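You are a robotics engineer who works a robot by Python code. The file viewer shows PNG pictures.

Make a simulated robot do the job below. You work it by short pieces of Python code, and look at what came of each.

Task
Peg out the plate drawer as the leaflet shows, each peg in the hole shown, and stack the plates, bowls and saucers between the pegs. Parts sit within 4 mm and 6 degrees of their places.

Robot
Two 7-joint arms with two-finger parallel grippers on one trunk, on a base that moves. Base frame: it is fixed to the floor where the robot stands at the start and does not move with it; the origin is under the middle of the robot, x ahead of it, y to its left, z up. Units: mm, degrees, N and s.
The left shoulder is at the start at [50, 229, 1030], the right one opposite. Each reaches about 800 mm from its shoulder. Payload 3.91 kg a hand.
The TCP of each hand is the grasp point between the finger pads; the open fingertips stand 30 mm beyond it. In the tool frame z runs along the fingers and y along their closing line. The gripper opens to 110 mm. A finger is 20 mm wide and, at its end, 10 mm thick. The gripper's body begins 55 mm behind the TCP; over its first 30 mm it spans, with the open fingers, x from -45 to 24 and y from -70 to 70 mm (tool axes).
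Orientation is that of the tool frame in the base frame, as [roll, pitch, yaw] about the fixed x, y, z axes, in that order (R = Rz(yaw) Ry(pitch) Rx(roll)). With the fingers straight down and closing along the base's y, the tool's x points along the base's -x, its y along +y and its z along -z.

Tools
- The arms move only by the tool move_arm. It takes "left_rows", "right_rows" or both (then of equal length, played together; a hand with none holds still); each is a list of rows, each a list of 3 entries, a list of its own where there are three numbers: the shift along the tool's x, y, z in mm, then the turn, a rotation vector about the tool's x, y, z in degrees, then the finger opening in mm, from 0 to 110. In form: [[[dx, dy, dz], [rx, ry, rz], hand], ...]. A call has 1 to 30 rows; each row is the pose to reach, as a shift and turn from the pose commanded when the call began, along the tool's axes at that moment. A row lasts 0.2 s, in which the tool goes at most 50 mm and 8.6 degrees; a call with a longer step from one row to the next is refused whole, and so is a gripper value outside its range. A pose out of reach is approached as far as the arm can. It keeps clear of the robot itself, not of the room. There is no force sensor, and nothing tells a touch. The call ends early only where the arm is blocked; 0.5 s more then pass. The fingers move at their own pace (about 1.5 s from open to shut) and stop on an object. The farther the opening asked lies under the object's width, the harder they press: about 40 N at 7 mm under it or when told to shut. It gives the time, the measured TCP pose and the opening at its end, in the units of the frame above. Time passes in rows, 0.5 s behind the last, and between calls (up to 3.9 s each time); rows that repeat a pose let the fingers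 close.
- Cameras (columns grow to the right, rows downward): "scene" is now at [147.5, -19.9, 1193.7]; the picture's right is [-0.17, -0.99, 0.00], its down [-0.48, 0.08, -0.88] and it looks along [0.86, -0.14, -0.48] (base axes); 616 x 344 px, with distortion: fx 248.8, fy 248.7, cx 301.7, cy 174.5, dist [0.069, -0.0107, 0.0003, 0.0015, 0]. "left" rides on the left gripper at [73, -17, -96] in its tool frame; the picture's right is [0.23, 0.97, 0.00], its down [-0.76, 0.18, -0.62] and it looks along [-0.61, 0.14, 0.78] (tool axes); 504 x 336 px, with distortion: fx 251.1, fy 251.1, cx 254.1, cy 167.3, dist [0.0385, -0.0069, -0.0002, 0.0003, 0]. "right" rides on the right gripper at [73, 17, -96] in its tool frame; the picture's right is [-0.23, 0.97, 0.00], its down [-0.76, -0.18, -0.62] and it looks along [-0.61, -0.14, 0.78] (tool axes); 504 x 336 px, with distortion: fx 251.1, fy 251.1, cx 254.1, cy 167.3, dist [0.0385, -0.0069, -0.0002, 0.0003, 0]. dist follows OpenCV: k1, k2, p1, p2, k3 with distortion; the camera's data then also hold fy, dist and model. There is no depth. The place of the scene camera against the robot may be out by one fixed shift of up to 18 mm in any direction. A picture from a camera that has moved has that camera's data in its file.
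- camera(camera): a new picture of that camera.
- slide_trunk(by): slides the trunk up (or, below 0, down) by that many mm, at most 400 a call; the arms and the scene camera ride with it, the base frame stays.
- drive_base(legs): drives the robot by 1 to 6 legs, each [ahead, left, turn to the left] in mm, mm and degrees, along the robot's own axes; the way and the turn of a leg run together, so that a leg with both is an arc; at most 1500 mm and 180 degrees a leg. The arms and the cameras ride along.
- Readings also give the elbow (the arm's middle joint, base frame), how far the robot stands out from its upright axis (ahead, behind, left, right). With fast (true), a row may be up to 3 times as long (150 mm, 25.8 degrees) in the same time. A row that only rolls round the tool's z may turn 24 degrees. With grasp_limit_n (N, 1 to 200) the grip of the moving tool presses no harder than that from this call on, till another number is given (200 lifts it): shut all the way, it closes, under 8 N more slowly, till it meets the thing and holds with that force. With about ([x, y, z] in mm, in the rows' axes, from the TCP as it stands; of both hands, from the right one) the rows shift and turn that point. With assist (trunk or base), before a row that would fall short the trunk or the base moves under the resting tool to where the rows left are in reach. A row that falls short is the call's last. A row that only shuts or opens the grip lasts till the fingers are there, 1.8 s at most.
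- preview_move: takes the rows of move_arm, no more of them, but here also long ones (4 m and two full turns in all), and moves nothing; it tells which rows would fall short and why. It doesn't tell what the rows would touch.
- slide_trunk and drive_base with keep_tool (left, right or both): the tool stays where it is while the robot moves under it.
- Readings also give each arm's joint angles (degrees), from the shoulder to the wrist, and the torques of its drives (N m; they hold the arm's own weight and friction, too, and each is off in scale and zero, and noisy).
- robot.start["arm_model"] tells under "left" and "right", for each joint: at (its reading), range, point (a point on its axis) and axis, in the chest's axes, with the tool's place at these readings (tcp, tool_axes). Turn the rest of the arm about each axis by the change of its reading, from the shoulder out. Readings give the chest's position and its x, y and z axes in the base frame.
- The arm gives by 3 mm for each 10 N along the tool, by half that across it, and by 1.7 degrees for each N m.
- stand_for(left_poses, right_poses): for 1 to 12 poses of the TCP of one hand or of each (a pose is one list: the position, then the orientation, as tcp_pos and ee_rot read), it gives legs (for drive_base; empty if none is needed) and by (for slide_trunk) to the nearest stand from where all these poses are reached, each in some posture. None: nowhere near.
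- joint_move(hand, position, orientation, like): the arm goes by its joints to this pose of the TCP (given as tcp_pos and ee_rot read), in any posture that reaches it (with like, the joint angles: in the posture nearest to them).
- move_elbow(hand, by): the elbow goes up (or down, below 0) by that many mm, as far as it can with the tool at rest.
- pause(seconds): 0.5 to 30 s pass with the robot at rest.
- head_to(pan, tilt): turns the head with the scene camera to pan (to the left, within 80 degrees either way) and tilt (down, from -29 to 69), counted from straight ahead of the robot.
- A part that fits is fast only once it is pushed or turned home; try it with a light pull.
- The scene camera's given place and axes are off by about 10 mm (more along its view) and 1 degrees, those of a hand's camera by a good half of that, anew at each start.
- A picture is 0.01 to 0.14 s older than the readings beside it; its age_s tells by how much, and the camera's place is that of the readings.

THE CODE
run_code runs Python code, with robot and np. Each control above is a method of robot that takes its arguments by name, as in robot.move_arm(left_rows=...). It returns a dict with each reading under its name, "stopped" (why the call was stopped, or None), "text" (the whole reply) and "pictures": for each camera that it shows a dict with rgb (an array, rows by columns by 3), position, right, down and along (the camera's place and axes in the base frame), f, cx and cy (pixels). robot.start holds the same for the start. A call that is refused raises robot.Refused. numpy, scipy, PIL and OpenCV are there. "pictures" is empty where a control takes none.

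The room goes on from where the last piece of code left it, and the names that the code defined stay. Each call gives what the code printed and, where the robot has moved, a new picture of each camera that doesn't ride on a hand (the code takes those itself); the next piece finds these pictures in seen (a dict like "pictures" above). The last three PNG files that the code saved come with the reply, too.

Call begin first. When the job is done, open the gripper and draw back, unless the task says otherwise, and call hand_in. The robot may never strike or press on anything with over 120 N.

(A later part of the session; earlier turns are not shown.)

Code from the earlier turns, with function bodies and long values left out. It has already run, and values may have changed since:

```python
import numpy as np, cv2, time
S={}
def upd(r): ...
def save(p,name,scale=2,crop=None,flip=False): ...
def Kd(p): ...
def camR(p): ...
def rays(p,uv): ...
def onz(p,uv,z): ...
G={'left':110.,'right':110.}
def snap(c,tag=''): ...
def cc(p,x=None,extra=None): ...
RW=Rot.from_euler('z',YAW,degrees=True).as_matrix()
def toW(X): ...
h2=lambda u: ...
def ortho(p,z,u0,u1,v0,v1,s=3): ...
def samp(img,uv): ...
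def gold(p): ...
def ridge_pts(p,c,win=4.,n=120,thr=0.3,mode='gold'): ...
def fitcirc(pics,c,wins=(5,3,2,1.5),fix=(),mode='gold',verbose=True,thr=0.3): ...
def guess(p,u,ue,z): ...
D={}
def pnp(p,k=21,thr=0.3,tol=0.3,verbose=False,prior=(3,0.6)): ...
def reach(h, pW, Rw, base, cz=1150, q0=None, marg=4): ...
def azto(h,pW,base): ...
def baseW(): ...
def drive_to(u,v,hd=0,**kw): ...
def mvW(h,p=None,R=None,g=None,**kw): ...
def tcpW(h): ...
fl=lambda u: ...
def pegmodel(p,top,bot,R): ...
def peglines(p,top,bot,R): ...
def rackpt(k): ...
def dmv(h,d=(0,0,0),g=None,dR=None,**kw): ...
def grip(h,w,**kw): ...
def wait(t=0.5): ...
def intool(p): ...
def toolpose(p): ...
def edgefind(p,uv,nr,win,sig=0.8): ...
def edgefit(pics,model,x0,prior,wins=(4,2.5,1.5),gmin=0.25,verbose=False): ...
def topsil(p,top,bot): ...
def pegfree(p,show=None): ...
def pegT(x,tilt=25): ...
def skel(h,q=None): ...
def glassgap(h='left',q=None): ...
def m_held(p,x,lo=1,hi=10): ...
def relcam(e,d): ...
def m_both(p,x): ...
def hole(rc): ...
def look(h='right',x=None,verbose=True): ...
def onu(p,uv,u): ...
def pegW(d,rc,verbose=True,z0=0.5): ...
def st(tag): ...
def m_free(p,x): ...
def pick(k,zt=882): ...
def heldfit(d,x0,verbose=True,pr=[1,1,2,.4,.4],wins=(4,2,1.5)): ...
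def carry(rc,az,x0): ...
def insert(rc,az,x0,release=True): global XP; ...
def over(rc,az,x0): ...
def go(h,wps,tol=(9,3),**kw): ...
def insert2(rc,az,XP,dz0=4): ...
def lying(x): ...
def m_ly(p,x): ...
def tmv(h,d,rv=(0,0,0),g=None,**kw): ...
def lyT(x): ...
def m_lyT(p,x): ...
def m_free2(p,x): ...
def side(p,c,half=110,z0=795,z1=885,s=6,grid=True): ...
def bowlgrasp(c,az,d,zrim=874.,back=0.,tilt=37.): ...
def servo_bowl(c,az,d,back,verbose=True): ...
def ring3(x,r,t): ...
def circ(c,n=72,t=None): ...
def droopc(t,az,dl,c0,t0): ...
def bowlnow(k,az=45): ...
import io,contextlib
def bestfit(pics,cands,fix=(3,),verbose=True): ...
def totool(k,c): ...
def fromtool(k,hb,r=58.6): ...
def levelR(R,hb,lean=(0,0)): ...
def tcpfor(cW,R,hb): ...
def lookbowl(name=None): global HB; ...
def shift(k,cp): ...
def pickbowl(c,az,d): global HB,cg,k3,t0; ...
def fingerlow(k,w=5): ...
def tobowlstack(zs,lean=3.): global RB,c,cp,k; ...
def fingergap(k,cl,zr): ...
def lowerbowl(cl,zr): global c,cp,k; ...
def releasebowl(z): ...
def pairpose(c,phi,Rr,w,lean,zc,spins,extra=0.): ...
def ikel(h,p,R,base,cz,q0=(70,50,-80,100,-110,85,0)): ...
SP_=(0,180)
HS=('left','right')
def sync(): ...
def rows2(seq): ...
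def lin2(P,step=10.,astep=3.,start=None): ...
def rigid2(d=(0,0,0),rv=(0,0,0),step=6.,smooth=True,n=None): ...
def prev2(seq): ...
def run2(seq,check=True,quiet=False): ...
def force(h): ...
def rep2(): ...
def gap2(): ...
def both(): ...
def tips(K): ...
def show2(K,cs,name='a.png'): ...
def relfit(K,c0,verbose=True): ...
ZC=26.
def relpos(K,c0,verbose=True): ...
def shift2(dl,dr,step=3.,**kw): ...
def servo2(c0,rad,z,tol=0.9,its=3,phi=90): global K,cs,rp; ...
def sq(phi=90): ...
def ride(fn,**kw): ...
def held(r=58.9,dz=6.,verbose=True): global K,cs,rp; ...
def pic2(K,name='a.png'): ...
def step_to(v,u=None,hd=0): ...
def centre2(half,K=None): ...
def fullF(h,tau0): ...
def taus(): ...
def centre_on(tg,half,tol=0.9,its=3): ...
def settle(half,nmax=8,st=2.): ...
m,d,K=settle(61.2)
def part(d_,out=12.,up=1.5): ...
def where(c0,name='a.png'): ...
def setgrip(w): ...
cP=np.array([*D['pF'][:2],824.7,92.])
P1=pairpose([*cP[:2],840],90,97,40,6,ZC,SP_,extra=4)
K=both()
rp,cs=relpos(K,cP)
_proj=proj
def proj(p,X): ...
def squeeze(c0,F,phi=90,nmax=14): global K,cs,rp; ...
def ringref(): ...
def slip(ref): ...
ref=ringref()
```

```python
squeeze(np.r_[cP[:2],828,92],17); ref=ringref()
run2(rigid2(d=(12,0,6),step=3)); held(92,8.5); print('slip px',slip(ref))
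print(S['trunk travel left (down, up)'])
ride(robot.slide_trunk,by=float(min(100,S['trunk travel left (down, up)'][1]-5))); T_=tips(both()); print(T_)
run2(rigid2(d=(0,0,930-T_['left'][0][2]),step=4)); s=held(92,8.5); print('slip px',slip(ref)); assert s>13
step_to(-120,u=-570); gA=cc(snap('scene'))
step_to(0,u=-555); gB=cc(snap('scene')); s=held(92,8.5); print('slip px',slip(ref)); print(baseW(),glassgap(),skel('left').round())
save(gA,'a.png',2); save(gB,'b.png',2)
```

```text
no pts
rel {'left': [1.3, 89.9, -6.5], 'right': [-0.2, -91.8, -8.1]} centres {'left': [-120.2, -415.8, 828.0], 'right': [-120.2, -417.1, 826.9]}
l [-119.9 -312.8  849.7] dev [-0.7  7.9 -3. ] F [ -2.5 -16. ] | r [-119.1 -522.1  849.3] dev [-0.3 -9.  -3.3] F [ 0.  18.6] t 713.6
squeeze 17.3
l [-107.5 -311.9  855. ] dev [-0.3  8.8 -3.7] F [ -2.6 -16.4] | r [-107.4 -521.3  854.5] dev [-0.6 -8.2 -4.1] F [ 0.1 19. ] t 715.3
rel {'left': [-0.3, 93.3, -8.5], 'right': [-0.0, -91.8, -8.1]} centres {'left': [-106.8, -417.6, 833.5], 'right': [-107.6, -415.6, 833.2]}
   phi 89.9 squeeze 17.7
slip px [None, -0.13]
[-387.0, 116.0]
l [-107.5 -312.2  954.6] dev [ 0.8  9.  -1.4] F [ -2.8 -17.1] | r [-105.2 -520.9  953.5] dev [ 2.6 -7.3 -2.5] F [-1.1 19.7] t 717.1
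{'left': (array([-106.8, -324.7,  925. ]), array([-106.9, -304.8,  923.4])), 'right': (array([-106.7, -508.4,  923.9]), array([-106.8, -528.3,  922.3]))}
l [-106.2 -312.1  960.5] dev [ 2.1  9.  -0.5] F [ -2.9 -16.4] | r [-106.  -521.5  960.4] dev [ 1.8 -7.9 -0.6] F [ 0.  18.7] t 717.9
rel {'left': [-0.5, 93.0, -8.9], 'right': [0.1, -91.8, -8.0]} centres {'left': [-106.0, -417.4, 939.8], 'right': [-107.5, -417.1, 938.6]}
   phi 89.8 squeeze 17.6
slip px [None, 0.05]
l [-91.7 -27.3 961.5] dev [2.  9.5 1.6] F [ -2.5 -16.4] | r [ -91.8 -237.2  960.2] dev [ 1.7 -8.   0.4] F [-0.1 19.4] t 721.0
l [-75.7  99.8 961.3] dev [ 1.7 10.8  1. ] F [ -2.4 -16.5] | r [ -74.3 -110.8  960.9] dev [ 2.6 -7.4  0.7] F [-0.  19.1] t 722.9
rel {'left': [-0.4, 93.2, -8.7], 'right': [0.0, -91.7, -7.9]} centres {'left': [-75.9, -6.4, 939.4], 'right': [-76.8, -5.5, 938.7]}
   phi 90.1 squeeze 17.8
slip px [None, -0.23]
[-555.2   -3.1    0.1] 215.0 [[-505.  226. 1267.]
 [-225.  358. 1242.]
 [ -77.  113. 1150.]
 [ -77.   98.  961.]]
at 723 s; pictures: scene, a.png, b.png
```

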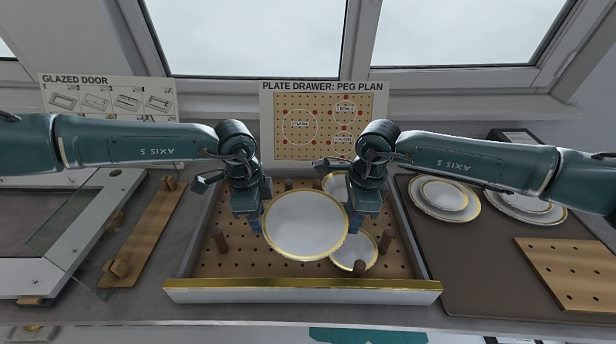

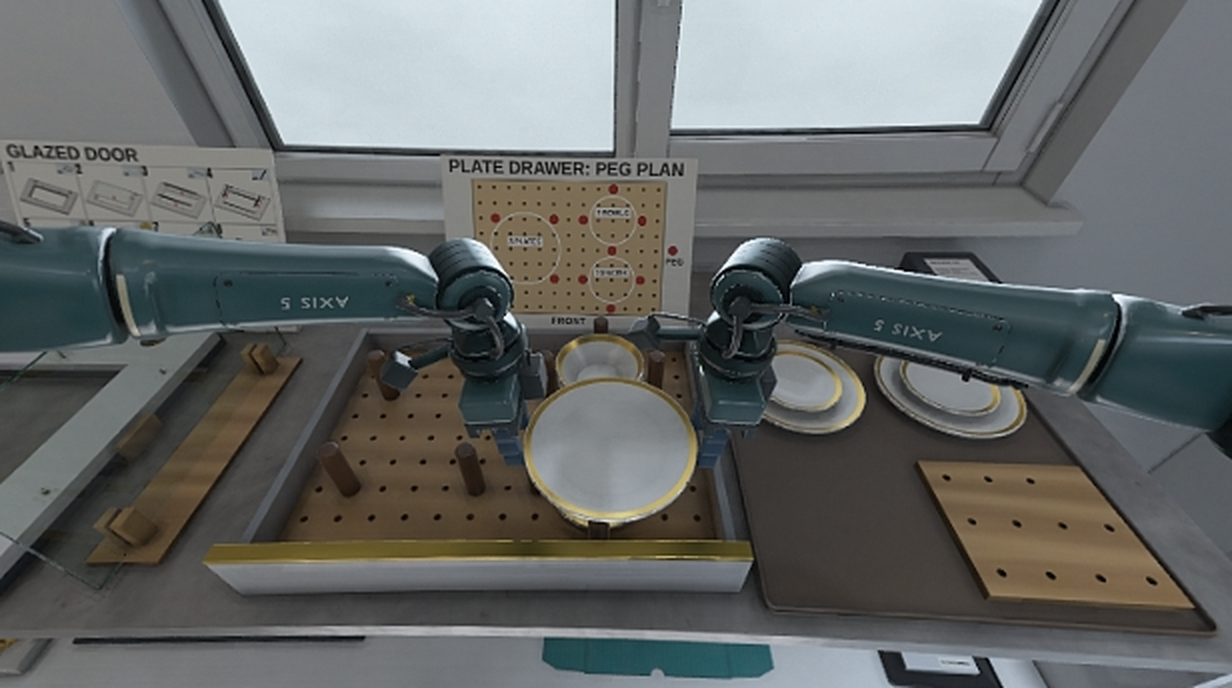

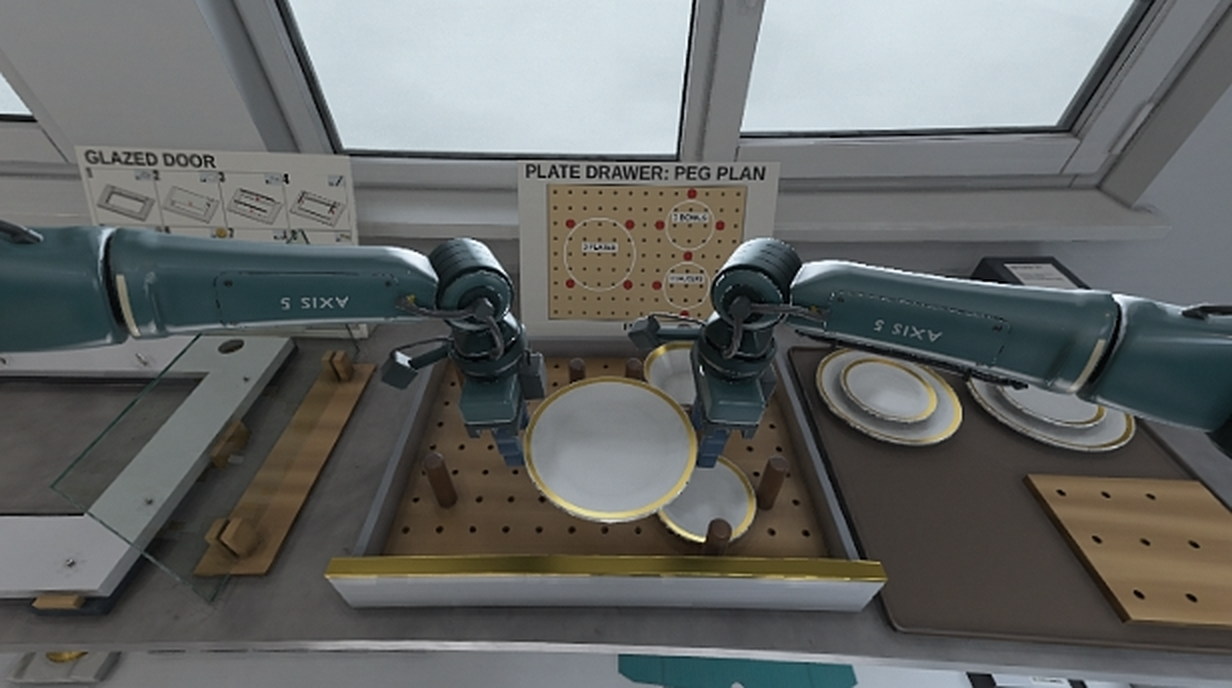

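```python
b_=toW(onz(gB,h2((212,603)),805))[0]; o=toW(gB['position']); v=rays(gB,h2((50,487)))[0]@RW; print(b_,o+v*(b_[1]-o[1])/v[1])
m,d,K=centre2(92.5); TP=[0,120]
e=np.array(TP)-m[:2]
for f in (0.5,0.5):
    run2(rigid2(d=np.r_[e*f,0],step=6)); print(glassgap(),skel('left')[1].round(),'squeeze %.1f'%sq())
m,d,K=centre_on(TP,92.5); pic2(K); print(S['left_joint angles'],S['right_joint angles'],glassgap())
```

```text
[-193.1  427.9  805. ] [-193.6  427.9 1038.4]
mid [-75.9  -5.3 931.2] tips z 930.9 931.5 phi 90.1 span 184.6 holes [25, 7] squeeze 17.8
l [-38.  161.2 961.2] dev [1.4 9.6 0.9] F [ -3.7 -15.9] | r [-37.  -48.7 960. ] dev [ 1.9 -7.9 -0.2] F [ 0.2 17.6] t 727.1
201.0 [-239.  383. 1240.] squeeze 16.7
l [  0.2 225.7 961.6] dev [ 1.7 11.5  1.3] F [ -3.5 -16.9] | r [  1.   15.5 959.2] dev [ 2.  -6.4 -1. ] F [ 1.  17.1] t 731.1
187.0 [-246.  394. 1236.] squeeze 17.0
mid [  0.3 120.4 931.3] tips z 931.4 931.2 phi 90.4 span 184.6 holes [25, 10] squeeze 17.0
[84.2, 36.0, -102.5, 71.9, -85.7, 70.6, 125.5] [75.9, 1.3, -87.7, 51.2, -99.4, 79.3, -39.9] 187.0
at 731 s; pictures: scene, a.png
```

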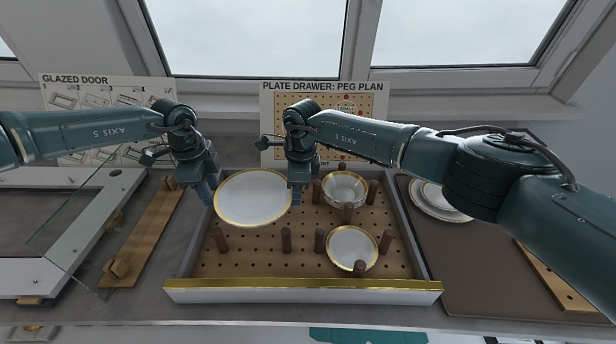

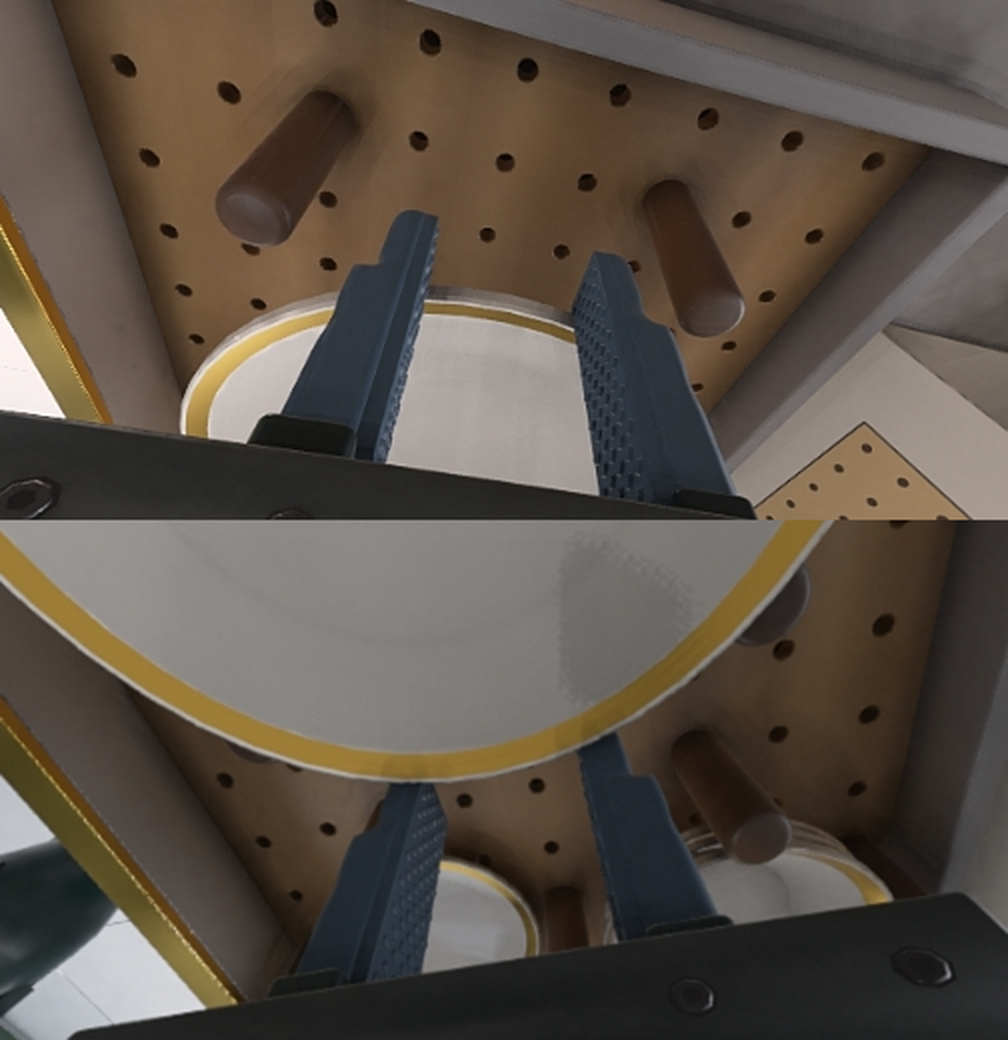

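```python
def lowerplate(zt):
    global m,d,K
    run2(rigid2(d=(0,0,916-m[2]),step=5),quiet=True); m,d,K=centre_on(TP,92.5)
    run2(rigid2(d=(0,0,892-m[2]),step=4),quiet=True); m,d,K=centre_on(TP,92.5,tol=1.3); print(glassgap())
    ride(robot.slide_trunk,by=float(zt+6-m[2])); m,d,K=centre_on(TP,92.5); print(glassgap())
    m,d,K=settle(92.5); pic2(K)
lowerplate(832)
```

```text
mid [  0.4 120.5 916.1] tips z 915.5 916.7 phi 90.3 span 184.5 holes [25, 10] squeeze 17.1
mid [  0.5 120.5 892.6] tips z 892.2 892.9 phi 90.5 span 184.6 holes [20, 11] squeeze 16.3
167.0
l [ -1.  225.9 866.6] dev [-0.6 11.6  0.2] F [ -2.8 -16. ] | r [  1.6  14.7 866.8] dev [ 1.5 -7.1  0.5] F [ 1.2 17.1] t 735.6
mid [  0.6 120.9 837.5] tips z 837.0 838.0 phi 90.3 span 184.3 holes [6, 10] squeeze 16.5
mid [  0.1 120.5 837.6] tips z 837.7 837.6 phi 90.4 span 183.7 holes [0, 11] squeeze 16.8
126.0
mid [  0.3 120.2 837.2] tips z 836.9 837.5 phi 90.2 span 184.5 holes [6, 10] squeeze 16.8
mid [  0.  119.1 835.5] tips z 835.7 835.4 phi 90.4 span 184.2 holes [6, 10] squeeze 16.6
   Fz [0.6 1.1] lag 0.3
mid [ -0.1 119.  833. ] tips z 832.3 833.6 phi 90.3 span 184.1 holes [6, 10] squeeze 16.5
   Fz [1.5 1. ] lag -0.3
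mid [  0.1 119.2 832.6] tips z 832.2 833.0 phi 90.4 span 184.1 holes [6, 10] squeeze 16.7
   Fz [-2.3 -1.5] lag 1.3
mid [  0.  119.1 832.5] tips z 832.1 833.0 phi 90.4 span 184.2 holes [6, 10] squeeze 16.8
   Fz [-5.7 -7.1] lag 3.3
at 739 s; pictures: scene, a.png
```

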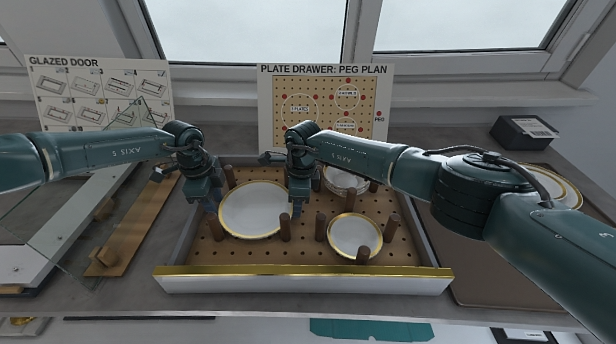

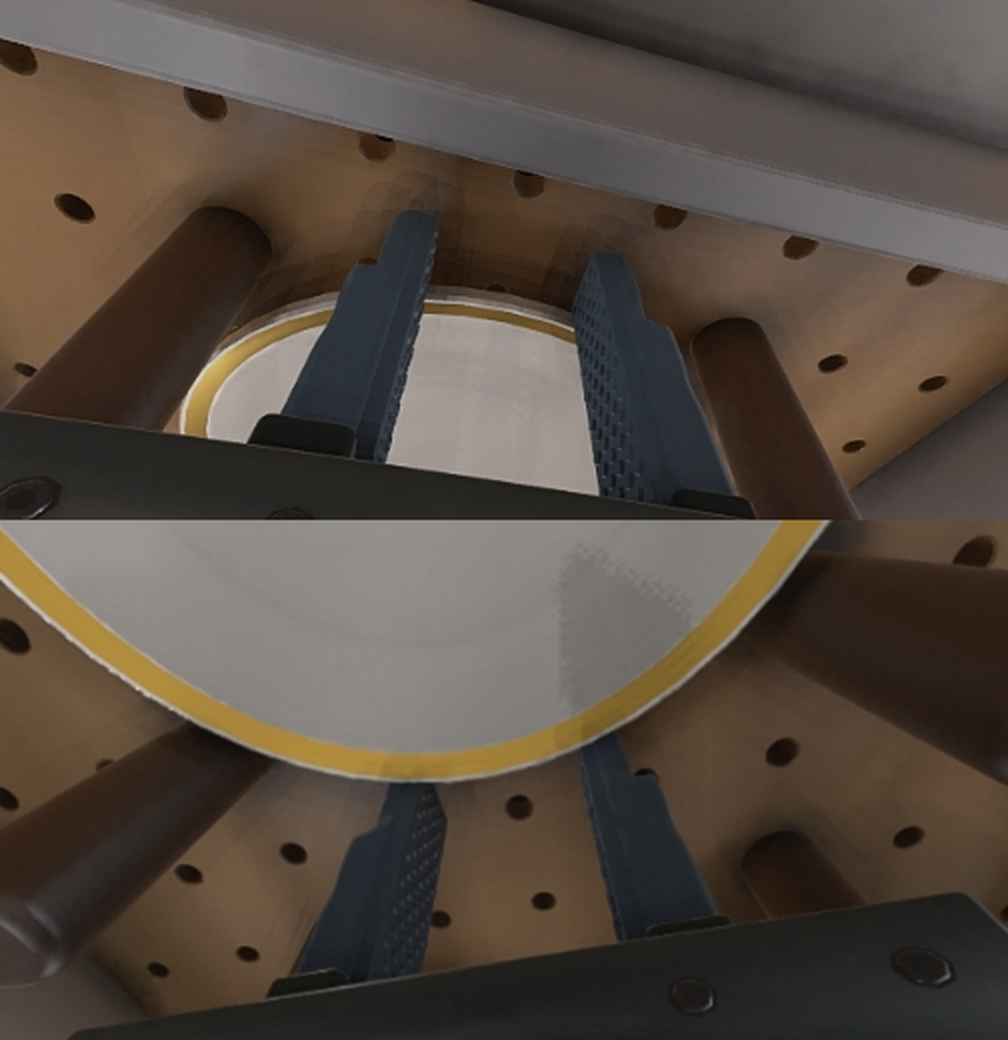

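```python
part(d,out=15,up=3); ride(robot.slide_trunk,by=55); run2(rigid2(d=(0,0,50),step=10),check=False)
cP1=where([0,120,840.7,92]); print(glassgap())
```

```text
l [ -1.5 229.  863.8] dev [-0.5  0.5  2.4] F [-0.5  0.3] | r [ -0.8   8.  865.1] dev [-0.5  1.8  3.8] F [-0.1  0.4] t 742.0
l [ -1.8 229.6 919.4] dev [-1.  -0.9  5.3] F [-1.   0.5] | r [ -0.1   8.7 919.4] dev [0.1 0.6 5.3] F [-0.5  0.6] t 743.3
l [ -1.5 228.4 968.9] dev [-0.6 -2.   4.8] F [-0.8  0.3] | r [  0.7   7.8 968.8] dev [ 0.9 -0.3  4.7] F [-0.2  0.6] t 745.1
[ -1.1 118.9 841.1  92. ] n [87, 40] mad 0.12
188.0
at 745 s; pictures: scene, a.png
```

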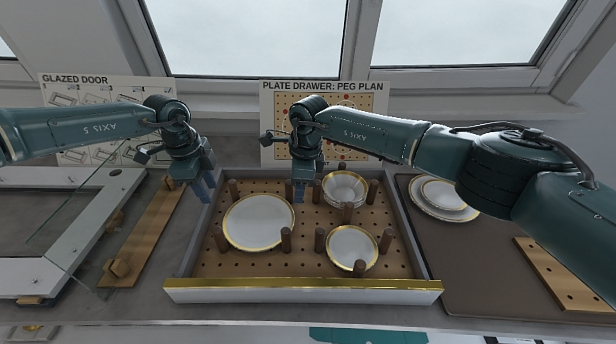

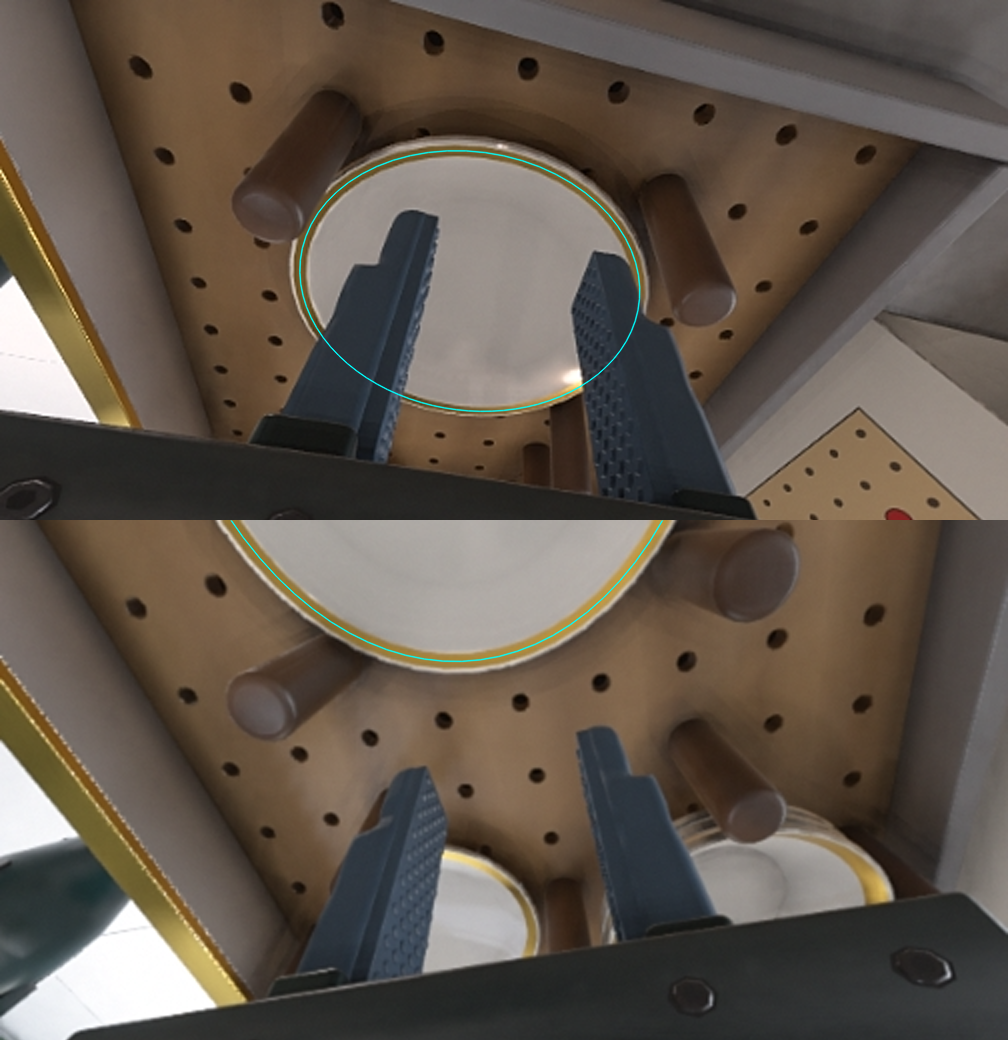

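```python
sync(); run2(rigid2(d=(-40,-120,10),step=14))
step_to(-423,u=-560); step_to(-423,u=-522); print(baseW()); sync()
cP=np.array([*D['pBL'][:2],824.7,92.])
ride(robot.slide_trunk,by=-50); sync()
P1=pairpose([*cP[:2],935],90,97,40,6,ZC,SP_,extra=4); s=lin2(P1,step=12); print(prev2(s),S['chest position'])
P2=pairpose([*cP[:2],820+80],90,97,40,6,ZC,SP_,extra=4); print(prev2(s+lin2(P2,step=12,start=P1)))
```

```text
l [-41.9 109.  979.5] dev [-0.5  0.6  0.6] F [0.5 0.4] | r [ -41.1 -111.   979.4] dev [-1.8  1.3  0.6] F [-0.2  0.5] t 748.3
l [ -46.7 -309.9  977.3] dev [-1.3  3.6  0.3] F [-0.1  0.7] | r [ -45.4 -532.5  979.2] dev [-2.5  1.6  2.4] F [-0.2  0.8] t 752.4
l [ -12.4 -308.8  979.2] dev [0.3 3.2 1.4] F [0.1 0.5] | r [ -12.8 -531.8  979.3] dev [-1.1  0.9  1.6] F [0.3 0.5] t 753.7
[-523.4 -417.3   -0.1]
l [ -12.7 -308.5  928. ] dev [-1.7  0.3 -2.8] F [0.5 0.3] | r [ -12.  -532.1  930.3] dev [-0.6 -0.3 -0.6] F [0.4 0.7] t 755.0
every row is in reach [365.9, -285.7, 1212.6]
every row is in reach
at 755 s; pictures: scene
```

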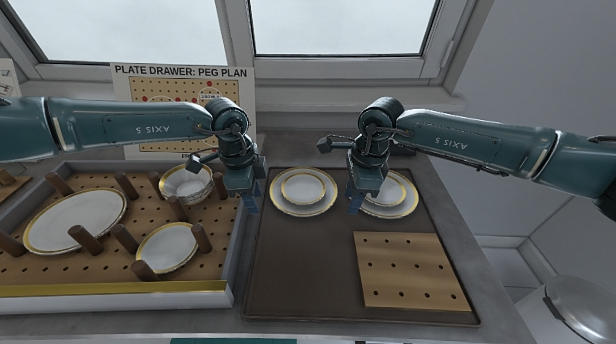

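```python
run2(lin2(P1,step=12)); run2(lin2(pairpose([*cP[:2],915],90,97,40,6,ZC,SP_,extra=3.5),step=12))
ride(robot.slide_trunk,by=-75); sync()
K=both(); rp,cs=relpos(K,cP); show2(K,{h:[cs[h]] for h in HS}); print(S['left_joint angles'],S['right_joint angles'],S['chest position'])
```

```text
l [ 107.6 -313.7  960.2] dev [ 0.5 -2.5  0.4] F [0.  0.7] | r [ 106.5 -534.8  958.7] dev [-0.7 -0.4 -1.1] F [0.6 0.6] t 757.7
l [ 107.9 -312.8  939.7] dev [ 0.8 -1.  -0.1] F [-0.3  0.4] | r [ 106.9 -535.4  937.6] dev [-0.2 -1.5 -2.2] F [0.2 0.5] t 758.5
l [ 109.1 -313.1  865.6] dev [ 1.4 -1.9 -0.2] F [-0.4  0.2] | r [ 106.5 -535.4  864.5] dev [-1.2 -2.1 -1.3] F [-0.2 -0.1] t 760.1
rel {'left': [1.7, 96.4, 11.1], 'right': [0.0, -98.4, 10.2]} centres {'left': [107.3, -421.2, 824.4], 'right': [105.2, -421.1, 824.3]}
[84.4, 6.0, -99.5, 32.4, -79.0, 77.2, 115.1] [79.6, 7.2, -83.0, 33.7, -95.0, 81.8, -64.1] [366.5, -285.0, 1138.5]
at 760 s; pictures: scene, a.png
```

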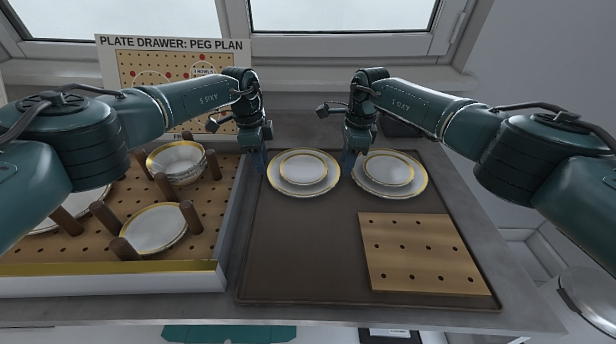

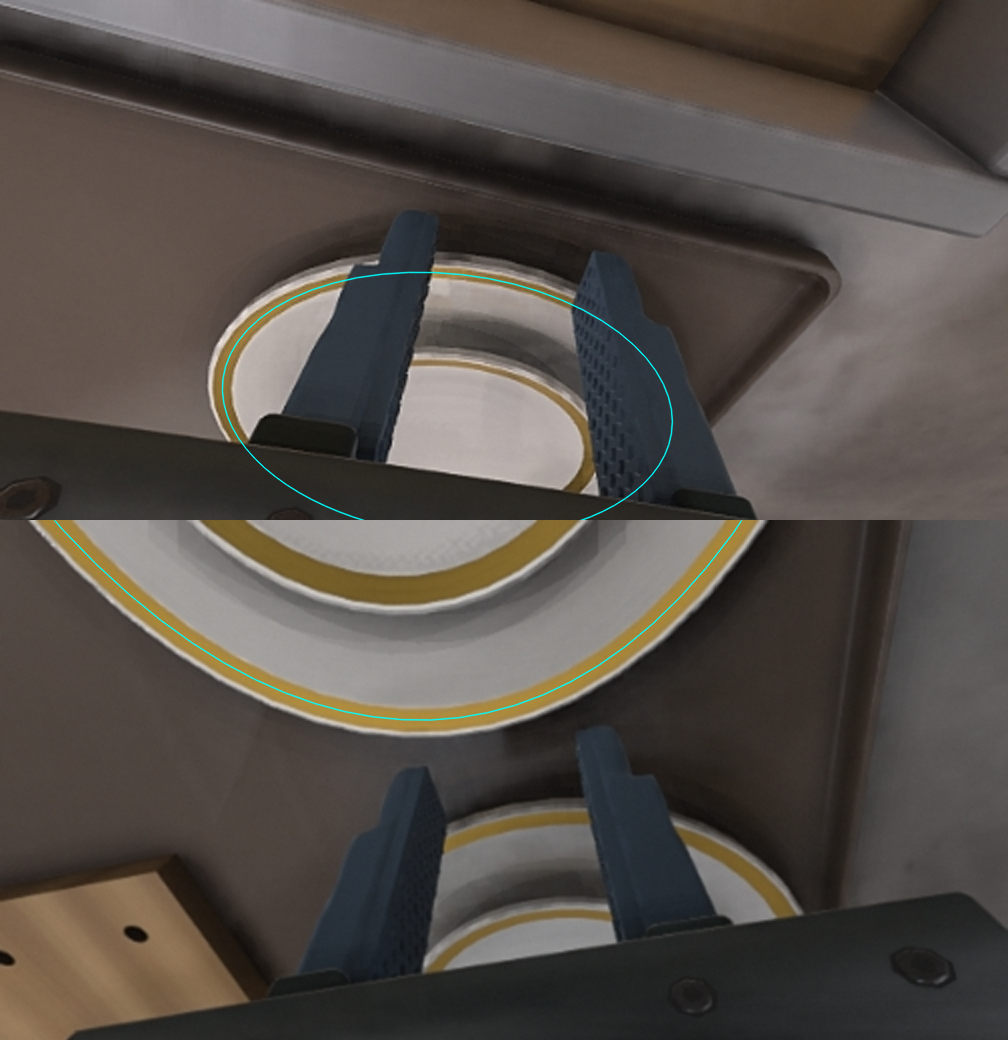

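```python
def settle0(nmax=8,st=2.):
    t0_=taus(); z0=np.mean([tcpW(h)[2] for h in HS])
    for i in range(nmax):
        run2(rigid2(d=(0,0,-st),n=2),check=False,quiet=True)
        Fz=[fullF(h,t0_[h])[2] for h in HS]; z=np.mean([tcpW(h)[2] for h in HS]); lag=(i+1)*st-(z0-z); print('   z %.1f Fz'%z,np.round(Fz,1),'lag %.1f'%lag)
        if sum(Fz)<-6 or lag>3.5: break
servo2(cP,97.3,-8.5,its=3)
squeeze(cP,17); ref=ringref()
ride(robot.slide_trunk,by=9); s=held(92,8.5); print('slip px',slip(ref)); assert s>13
for i in range(2):
    run2(rigid2(d=(-90,1,0),step=6)); print('squeeze %.1f'%sq())
s=held(92,8.5); print('slip px',slip(ref))
settle0()
part(np.array([0,1.,0]),out=14,up=2); run2(rigid2(d=(0,0,30),step=10),check=False)
K=both(); cP=np.r_[np.mean([cs[h][:2] for h in HS],0),824.7,92]; rp,cs=relpos(K,cP); cS=np.r_[cP[:2],831.7,58.9]; rp,cs=relpos(K,cS); show2(K,{h:[cs[h]] for h in HS})
```

```text
l [ 106.  -312.5  845.3] dev [-1.4 -0.3 -0.7] F [-0.2  0.5] | r [ 107.8 -532.6  845.1] dev [ 1.4  1.7 -0.7] F [0.4 0.7] t 761.8
rel {'left': [-0.5, 96.7, -9.5], 'right': [0.1, -97.2, -9.1]} centres {'left': [106.4, -422.2, 824.2], 'right': [104.1, -422.2, 824.0]}
l [ 106.1 -313.9  844.3] dev [-1.7 -2.  -2.4] F [0.1 0.7] | r [ 107.8 -532.3  845.3] dev [ 1.4  2.  -1. ] F [-0.1  0.6] t 762.5
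rel {'left': [-0.0, 97.7, -8.0], 'right': [0.2, -96.9, -9.1]} centres {'left': [106.1, -422.6, 824.5], 'right': [104.1, -422.2, 824.2]}
rel {'left': [0.5, 93.4, -7.7], 'right': [0.0, -91.6, -9.0]} centres {'left': [107.2, -423.5, 824.7], 'right': [106.6, -423.4, 825.3]}
l [ 107.3 -317.2  847.1] dev [-0.5 10.2  0.4] F [ -3.1 -18.2] | r [ 108.1 -527.7  844.8] dev [ 1.7 -9.  -1.5] F [ 2.3 18.6] t 768.2
squeeze 18.4
l [ 108.5 -318.3  853. ] dev [ 1.8 10.2  0.6] F [ -2.6 -18.2] | r [ 108.8 -527.9  851.5] dev [ 3.5 -8.2 -0.5] F [ 0.1 19. ] t 769.0
rel {'left': [-0.4, 92.1, -9.4], 'right': [0.2, -91.8, -9.2]} centres {'left': [107.9, -422.5, 833.5], 'right': [106.5, -422.9, 830.5]}
   phi 89.9 squeeze 18.6
slip px [-0.06, -0.03]
l [  18.4 -318.1  852.6] dev [1.7 9.3 0.2] F [ -3.2 -19.1] | r [  19.5 -527.5  851. ] dev [ 4.3 -8.8 -1. ] F [-0.  20.6] t 773.9
squeeze 19.8
l [ -72.2 -316.9  851.6] dev [ 1.1  9.5 -0.8] F [ -3.  -21.4] | r [ -71.1 -524.8  851.9] dev [ 3.7 -7.1 -0.1] F [-0.4 24. ] t 778.7
squeeze 22.7
rel {'left': [-1.9, 89.2, -12.5], 'right': [1.0, -92.0, -9.3]} centres {'left': [-69.9, -418.0, 835.2], 'right': [-72.4, -420.4, 831.8]}
   phi 90.2 squeeze 22.7
slip px [-0.42, -0.79]
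   z 850.0 Fz [-1.7 -0. ] lag 0.2
   z 848.2 Fz [-2.1  1. ] lag 0.5
   z 847.8 Fz [-3.2 -1.2] lag 2.0
   z 845.8 Fz [-6.5 -4. ] lag 2.0
l [ -73.2 -312.5  850.4] dev [ 0.1 -0.1  4. ] F [-0.   0.4] | r [ -72.6 -529.2  849.7] dev [2.1 2.5 3.7] F [0.2 0.9] t 784.3
l [ -72.4 -312.6  881.6] dev [ 0.9 -0.2  5.2] F [0.2 0.7] | r [ -72.4 -529.3  878.2] dev [2.3 2.5 2.2] F [-0.2  0.8] t 785.8
rel {'left': [0.8, 96.0, 26.5], 'right': [1.1, -94.3, 24.3]} centres {'left': [-73.6, -421.6, 824.7], 'right': [-75.0, -421.3, 824.2]}
rel {'left': [0.9, 95.3, 19.0], 'right': [1.2, -94.1, 17.4]} centres {'left': [-73.7, -420.9, 832.2], 'right': [-75.2, -421.5, 831.1]}
at 786 s; pictures: scene, a.png
```

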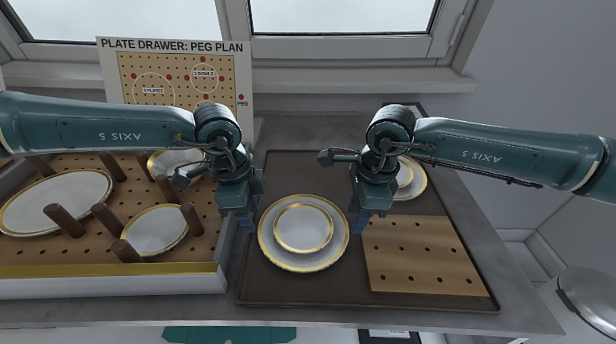

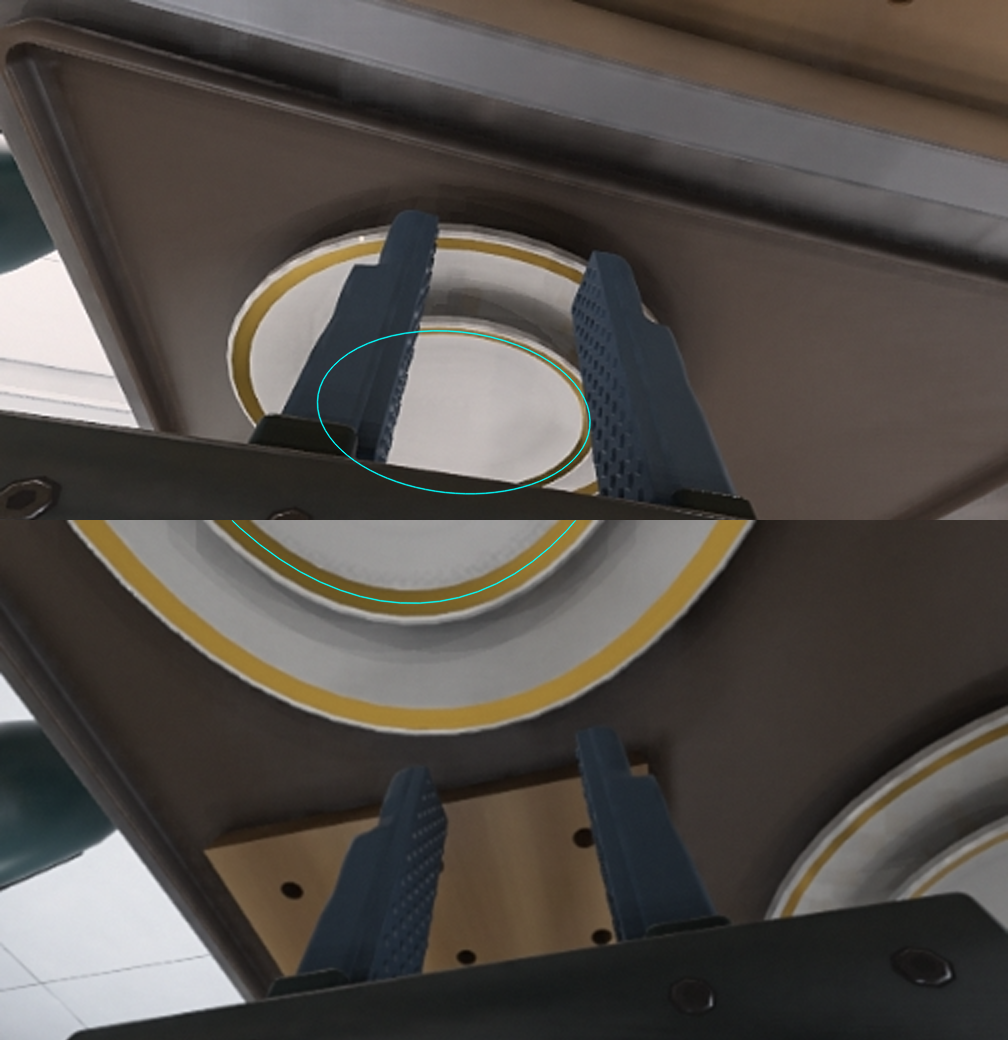

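```python
def grabsaucer(cS):
    global K,rp,cs,ref
    setgrip(24); sync()
    run2(lin2(pairpose([*cS[:2],870],90,64.5,24,6,ZC,SP_,extra=4),step=12),quiet=True)
    run2(lin2(pairpose([*cS[:2],843],90,64.5,24,6,ZC,SP_,extra=3),step=8),quiet=True)
    K=both(); rp,cs=relpos(K,cS)
    servo2(cS,65.5,-2,its=1); servo2(cS,64,-5.7,its=3)
    squeeze(cS,13); ref=ringref()
    ride(robot.slide_trunk,by=10); s=held(); print('slip px',slip(ref)); assert s>10
    run2(rigid2(rv=(0,0,-20)),quiet=True); run2(rigid2(rv=(0,0,-25)),quiet=True); s=held(); print('slip px',slip(ref)); assert s>10
    show2(K,{h:[cs[h]] for h in HS})
cS=np.r_[np.mean([cs[h][:2] for h in HS],0),831.7,58.9]
ride(robot.slide_trunk,by=30); step_to(cS[1],u=-560); print(S['chest position'])
grabsaucer(cS)
```

```text
l [ -73.5 -313.3  910.2] dev [ 0.8 -0.7  5.3] F [-0.4  0.6] | r [ -72.2 -529.9  907.2] dev [3.5 1.9 2.7] F [-0.8  0.3] t 786.8
l [-110.7 -315.1  910.3] dev [-0.9 -0.5  6.1] F [0.4 0.7] | r [-109.8 -531.6  909.3] dev [1.1 2.3 5.5] F [0.1 0.5] t 787.9
[329.2, -292.7, 1172.3]
rel {'left': [-1.1, 67.1, 7.1], 'right': [-0.6, -66.2, 6.4]} centres {'left': [-72.4, -421.9, 831.8], 'right': [-74.9, -420.7, 831.5]}
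l [ -73.6 -343.8  858.4] dev [-0.3  0.  -0.3] F [-0.2  0.4] | r [ -72.7 -499.8  860.2] dev [ 1.2 -0.3  0.8] F [0.1 0.4] t 792.3
rel {'left': [-0.4, 64.5, -2.4], 'right': [-0.4, -65.2, -1.6]} centres {'left': [-72.9, -421.4, 831.2], 'right': [-74.1, -421.6, 831.2]}
l [ -74.8 -343.7  856.4] dev [-1.9  0.6  1. ] F [0.5 0.6] | r [ -74.  -499.6  854.6] dev [-0.6 -1.2 -0.8] F [0.4 0.3] t 793.0
rel {'left': [-0.4, 63.3, -5.8], 'right': [-0.5, -63.8, -6.2]} centres {'left': [-73.3, -421.3, 832.5], 'right': [-75.0, -421.3, 830.7]}
rel {'left': [0.4, 62.0, -5.5], 'right': [0.0, -60.2, -6.4]} centres {'left': [-72.0, -420.9, 830.7], 'right': [-74.1, -421.6, 830.9]}
l [ -72.7 -347.6  854.2] dev [ 0.3  7.1 -1.2] F [ -0.6 -12.5] | r [ -71.8 -494.4  853.9] dev [ 1.6 -6.4 -1.5] F [ 0.4 13.9] t 796.6
squeeze 13.2
l [ -72.5 -347.4  864.1] dev [-0.3  8.3  0.4] F [ -2.3 -12. ] | r [ -73.3 -495.3  862.7] dev [-0.5 -6.4 -1. ] F [-0.8 14.1] t 797.5
rel {'left': [0.3, 61.5, -6.0], 'right': [0.2, -60.1, -6.3]} centres {'left': [-72.5, -420.6, 839.9], 'right': [-73.5, -421.7, 840.8]}
   phi 89.6 squeeze 13.0
slip px [0.0, 0.06]
rel {'left': [46.3, 45.5, -1.8], 'right': [-42.6, -43.2, -8.1]} centres {'left': [-75.4, -423.7, 838.1], 'right': [-73.5, -420.7, 840.3]}
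   phi 45.0 squeeze 15.3
slip px [-0.14, 0.27]
at 803 s; pictures: scene, a.png
```

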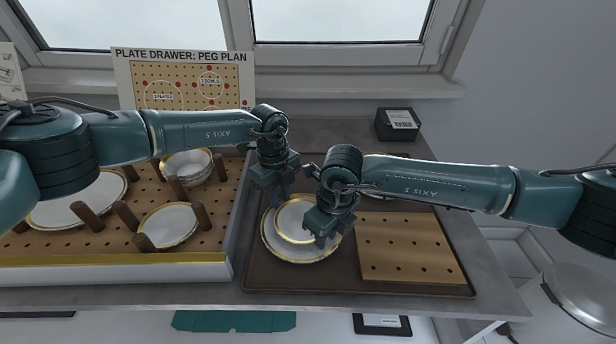

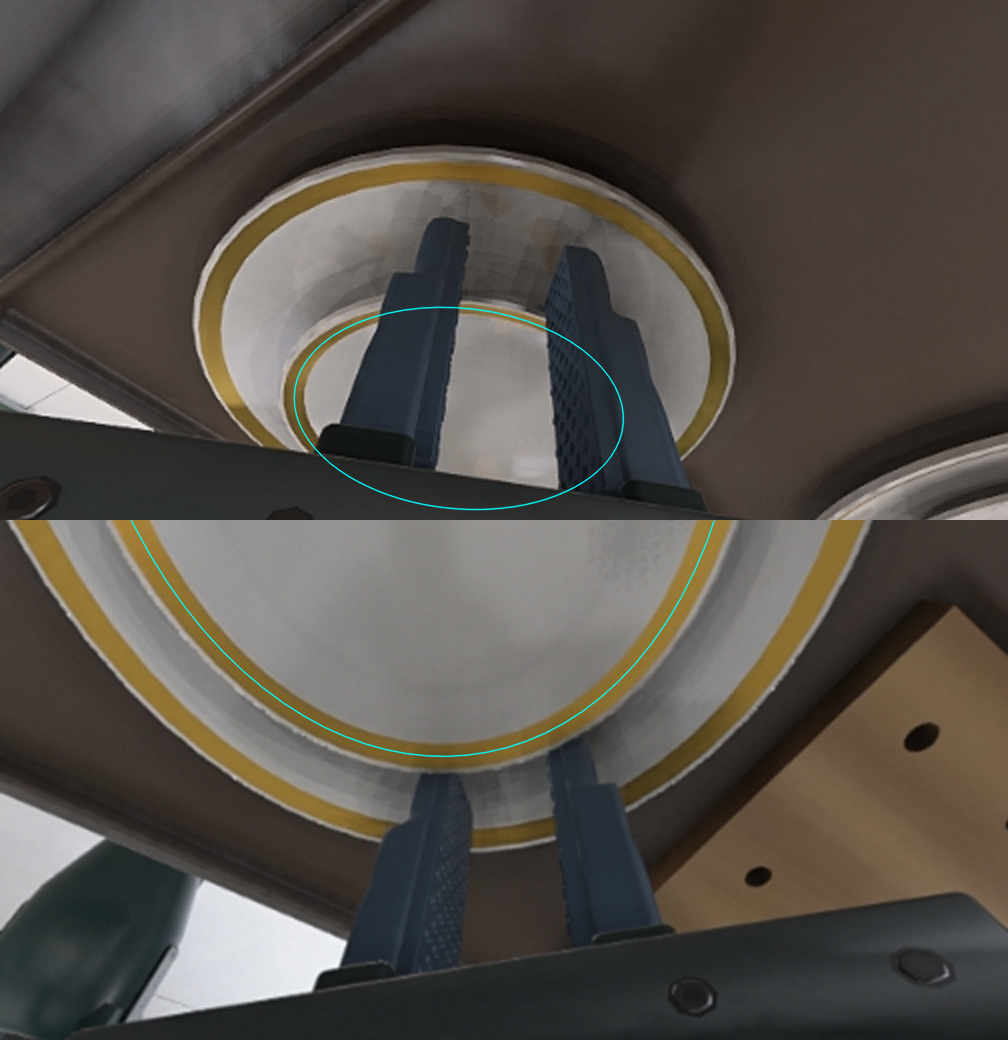

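```python
def putsaucer(ztip,TS):
    global m,d,K
    z=np.mean([t[0][2] for t in tips(both()).values()])
    up=float(min(932-z,S['trunk travel left (down, up)'][1]-4)); ride(robot.slide_trunk,by=up)
    z=np.mean([t[0][2] for t in tips(both()).values()])
    if z<929: run2(rigid2(d=(0,0,931-z),step=4))
    T_=tips(both()); dz=T_['left'][0][2]-T_['right'][0][2]
    if abs(dz)>1.2: shift2([0,0,-dz/2],[0,0,dz/2],check=False,quiet=True)
    s=held(); print('slip px',slip(ref)); assert s>10
    mid=(T_['left'][0]+T_['right'][0])/2; b=baseW()
    step_to(b[1]+TS[1]-mid[1],u=min(-560,b[0]+TS[0]-mid[0]))
    m,d,K=centre_on(TS,61.4)
    ride(robot.slide_trunk,by=float(910-m[2])); m,d,K=centre_on(TS,61.4)
    ride(robot.slide_trunk,by=float(880-m[2])); m,d,K=centre_on(TS,61.4,tol=1.3)
    ride(robot.slide_trunk,by=float(ztip+8-m[2])); m,d,K=centre_on(TS,61.4)
    m,d,K=settle(61.4); pic2(K)
putsaucer(840,[-79.7,-119.8])
```

```text
l [ -20.8 -367.3  961.7] dev [4.4 8.6 2.4] F [-13.3 -10. ] | r [-123.2 -472.5  958.1] dev [-3.4 -2.8 -1.2] F [11.1  9.4] t 804.6
rel {'left': [41.1, 42.6, -8.7], 'right': [-41.6, -42.8, -5.3]} centres {'left': [-70.9, -418.8, 938.4], 'right': [-73.7, -422.7, 936.4]}
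   phi 45.8 squeeze 16.1
slip px [-0.13, -0.1]
l [-27.8 -66.3 959.9] dev [6.5 7.2 2.2] F [-12.9 -10.6] | r [-131.4 -172.4  960.1] dev [-2.6 -5.  -2.5] F [12.  10.6] t 808.6
mid [ -80.3 -119.   930.7] tips z 930.1 931.3 phi 46.0 span 123.1 holes [10, 0] squeeze 16.3
mid [ -80.3 -118.3  931. ] tips z 929.9 932.1 phi 46.0 span 121.3 holes [10, 0] squeeze 16.3
mid [ -79.2 -119.4  931.2] tips z 930.1 932.3 phi 45.7 span 121.6 holes [10, 0] squeeze 16.4
l [-27.6 -67.2 938. ] dev [ 4.   7.  -0.3] F [-12.6 -11.2] | r [-129.9 -172.7  942.1] dev [-3.8 -4.6 -1. ] F [12.5 10.5] t 810.3
mid [ -79.3 -119.5  911. ] tips z 909.3 912.6 phi 45.8 span 122.3 holes [10, 0] squeeze 16.5
l [-28.2 -67.4 907. ] dev [3.7 6.9 1.4] F [-12.8 -10.8] | r [-130.1 -173.2  909.7] dev [-3.8 -5.  -0.8] F [12.2 10.7] t 811.4
mid [ -79.  -119.8  879.2] tips z 878.0 880.4 phi 46.1 span 123.1 holes [9, 0] squeeze 16.4
l [-27.9 -66.9 877.6] dev [5.  8.4 1.4] F [-12.4 -10.5] | r [-129.8 -172.1  877.3] dev [-2.5 -2.9 -3.8] F [11.7 10.5] t 812.4
mid [ -79.  -119.8  847.1] tips z 846.5 847.7 phi 46.0 span 122.4 holes [10, 0] squeeze 15.9
mid [ -79.1 -119.8  847.1] tips z 846.5 847.7 phi 46.0 span 122.4 holes [10, 0] squeeze 15.9
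mid [ -79.1 -119.9  845.6] tips z 844.3 846.9 phi 45.9 span 122.4 holes [10, 0] squeeze 16.3
   Fz [-0.5 -0.1] lag 0.5
mid [ -79.1 -119.6  843.4] tips z 842.6 844.1 phi 45.5 span 123.0 holes [9, 0] squeeze 17.1
   Fz [0.  0.6] lag 0.3
mid [ -79.  -119.8  842.6] tips z 841.8 843.4 phi 45.7 span 122.1 holes [9, 0] squeeze 16.1
   Fz [0.8 0.6] lag 1.5
mid [ -79.2 -119.8  841.8] tips z 841.9 841.8 phi 45.7 span 122.7 holes [10, 0] squeeze 15.4
   Fz [-4.8 -0.4] lag 2.7
at 815 s; pictures: scene, a.png
```

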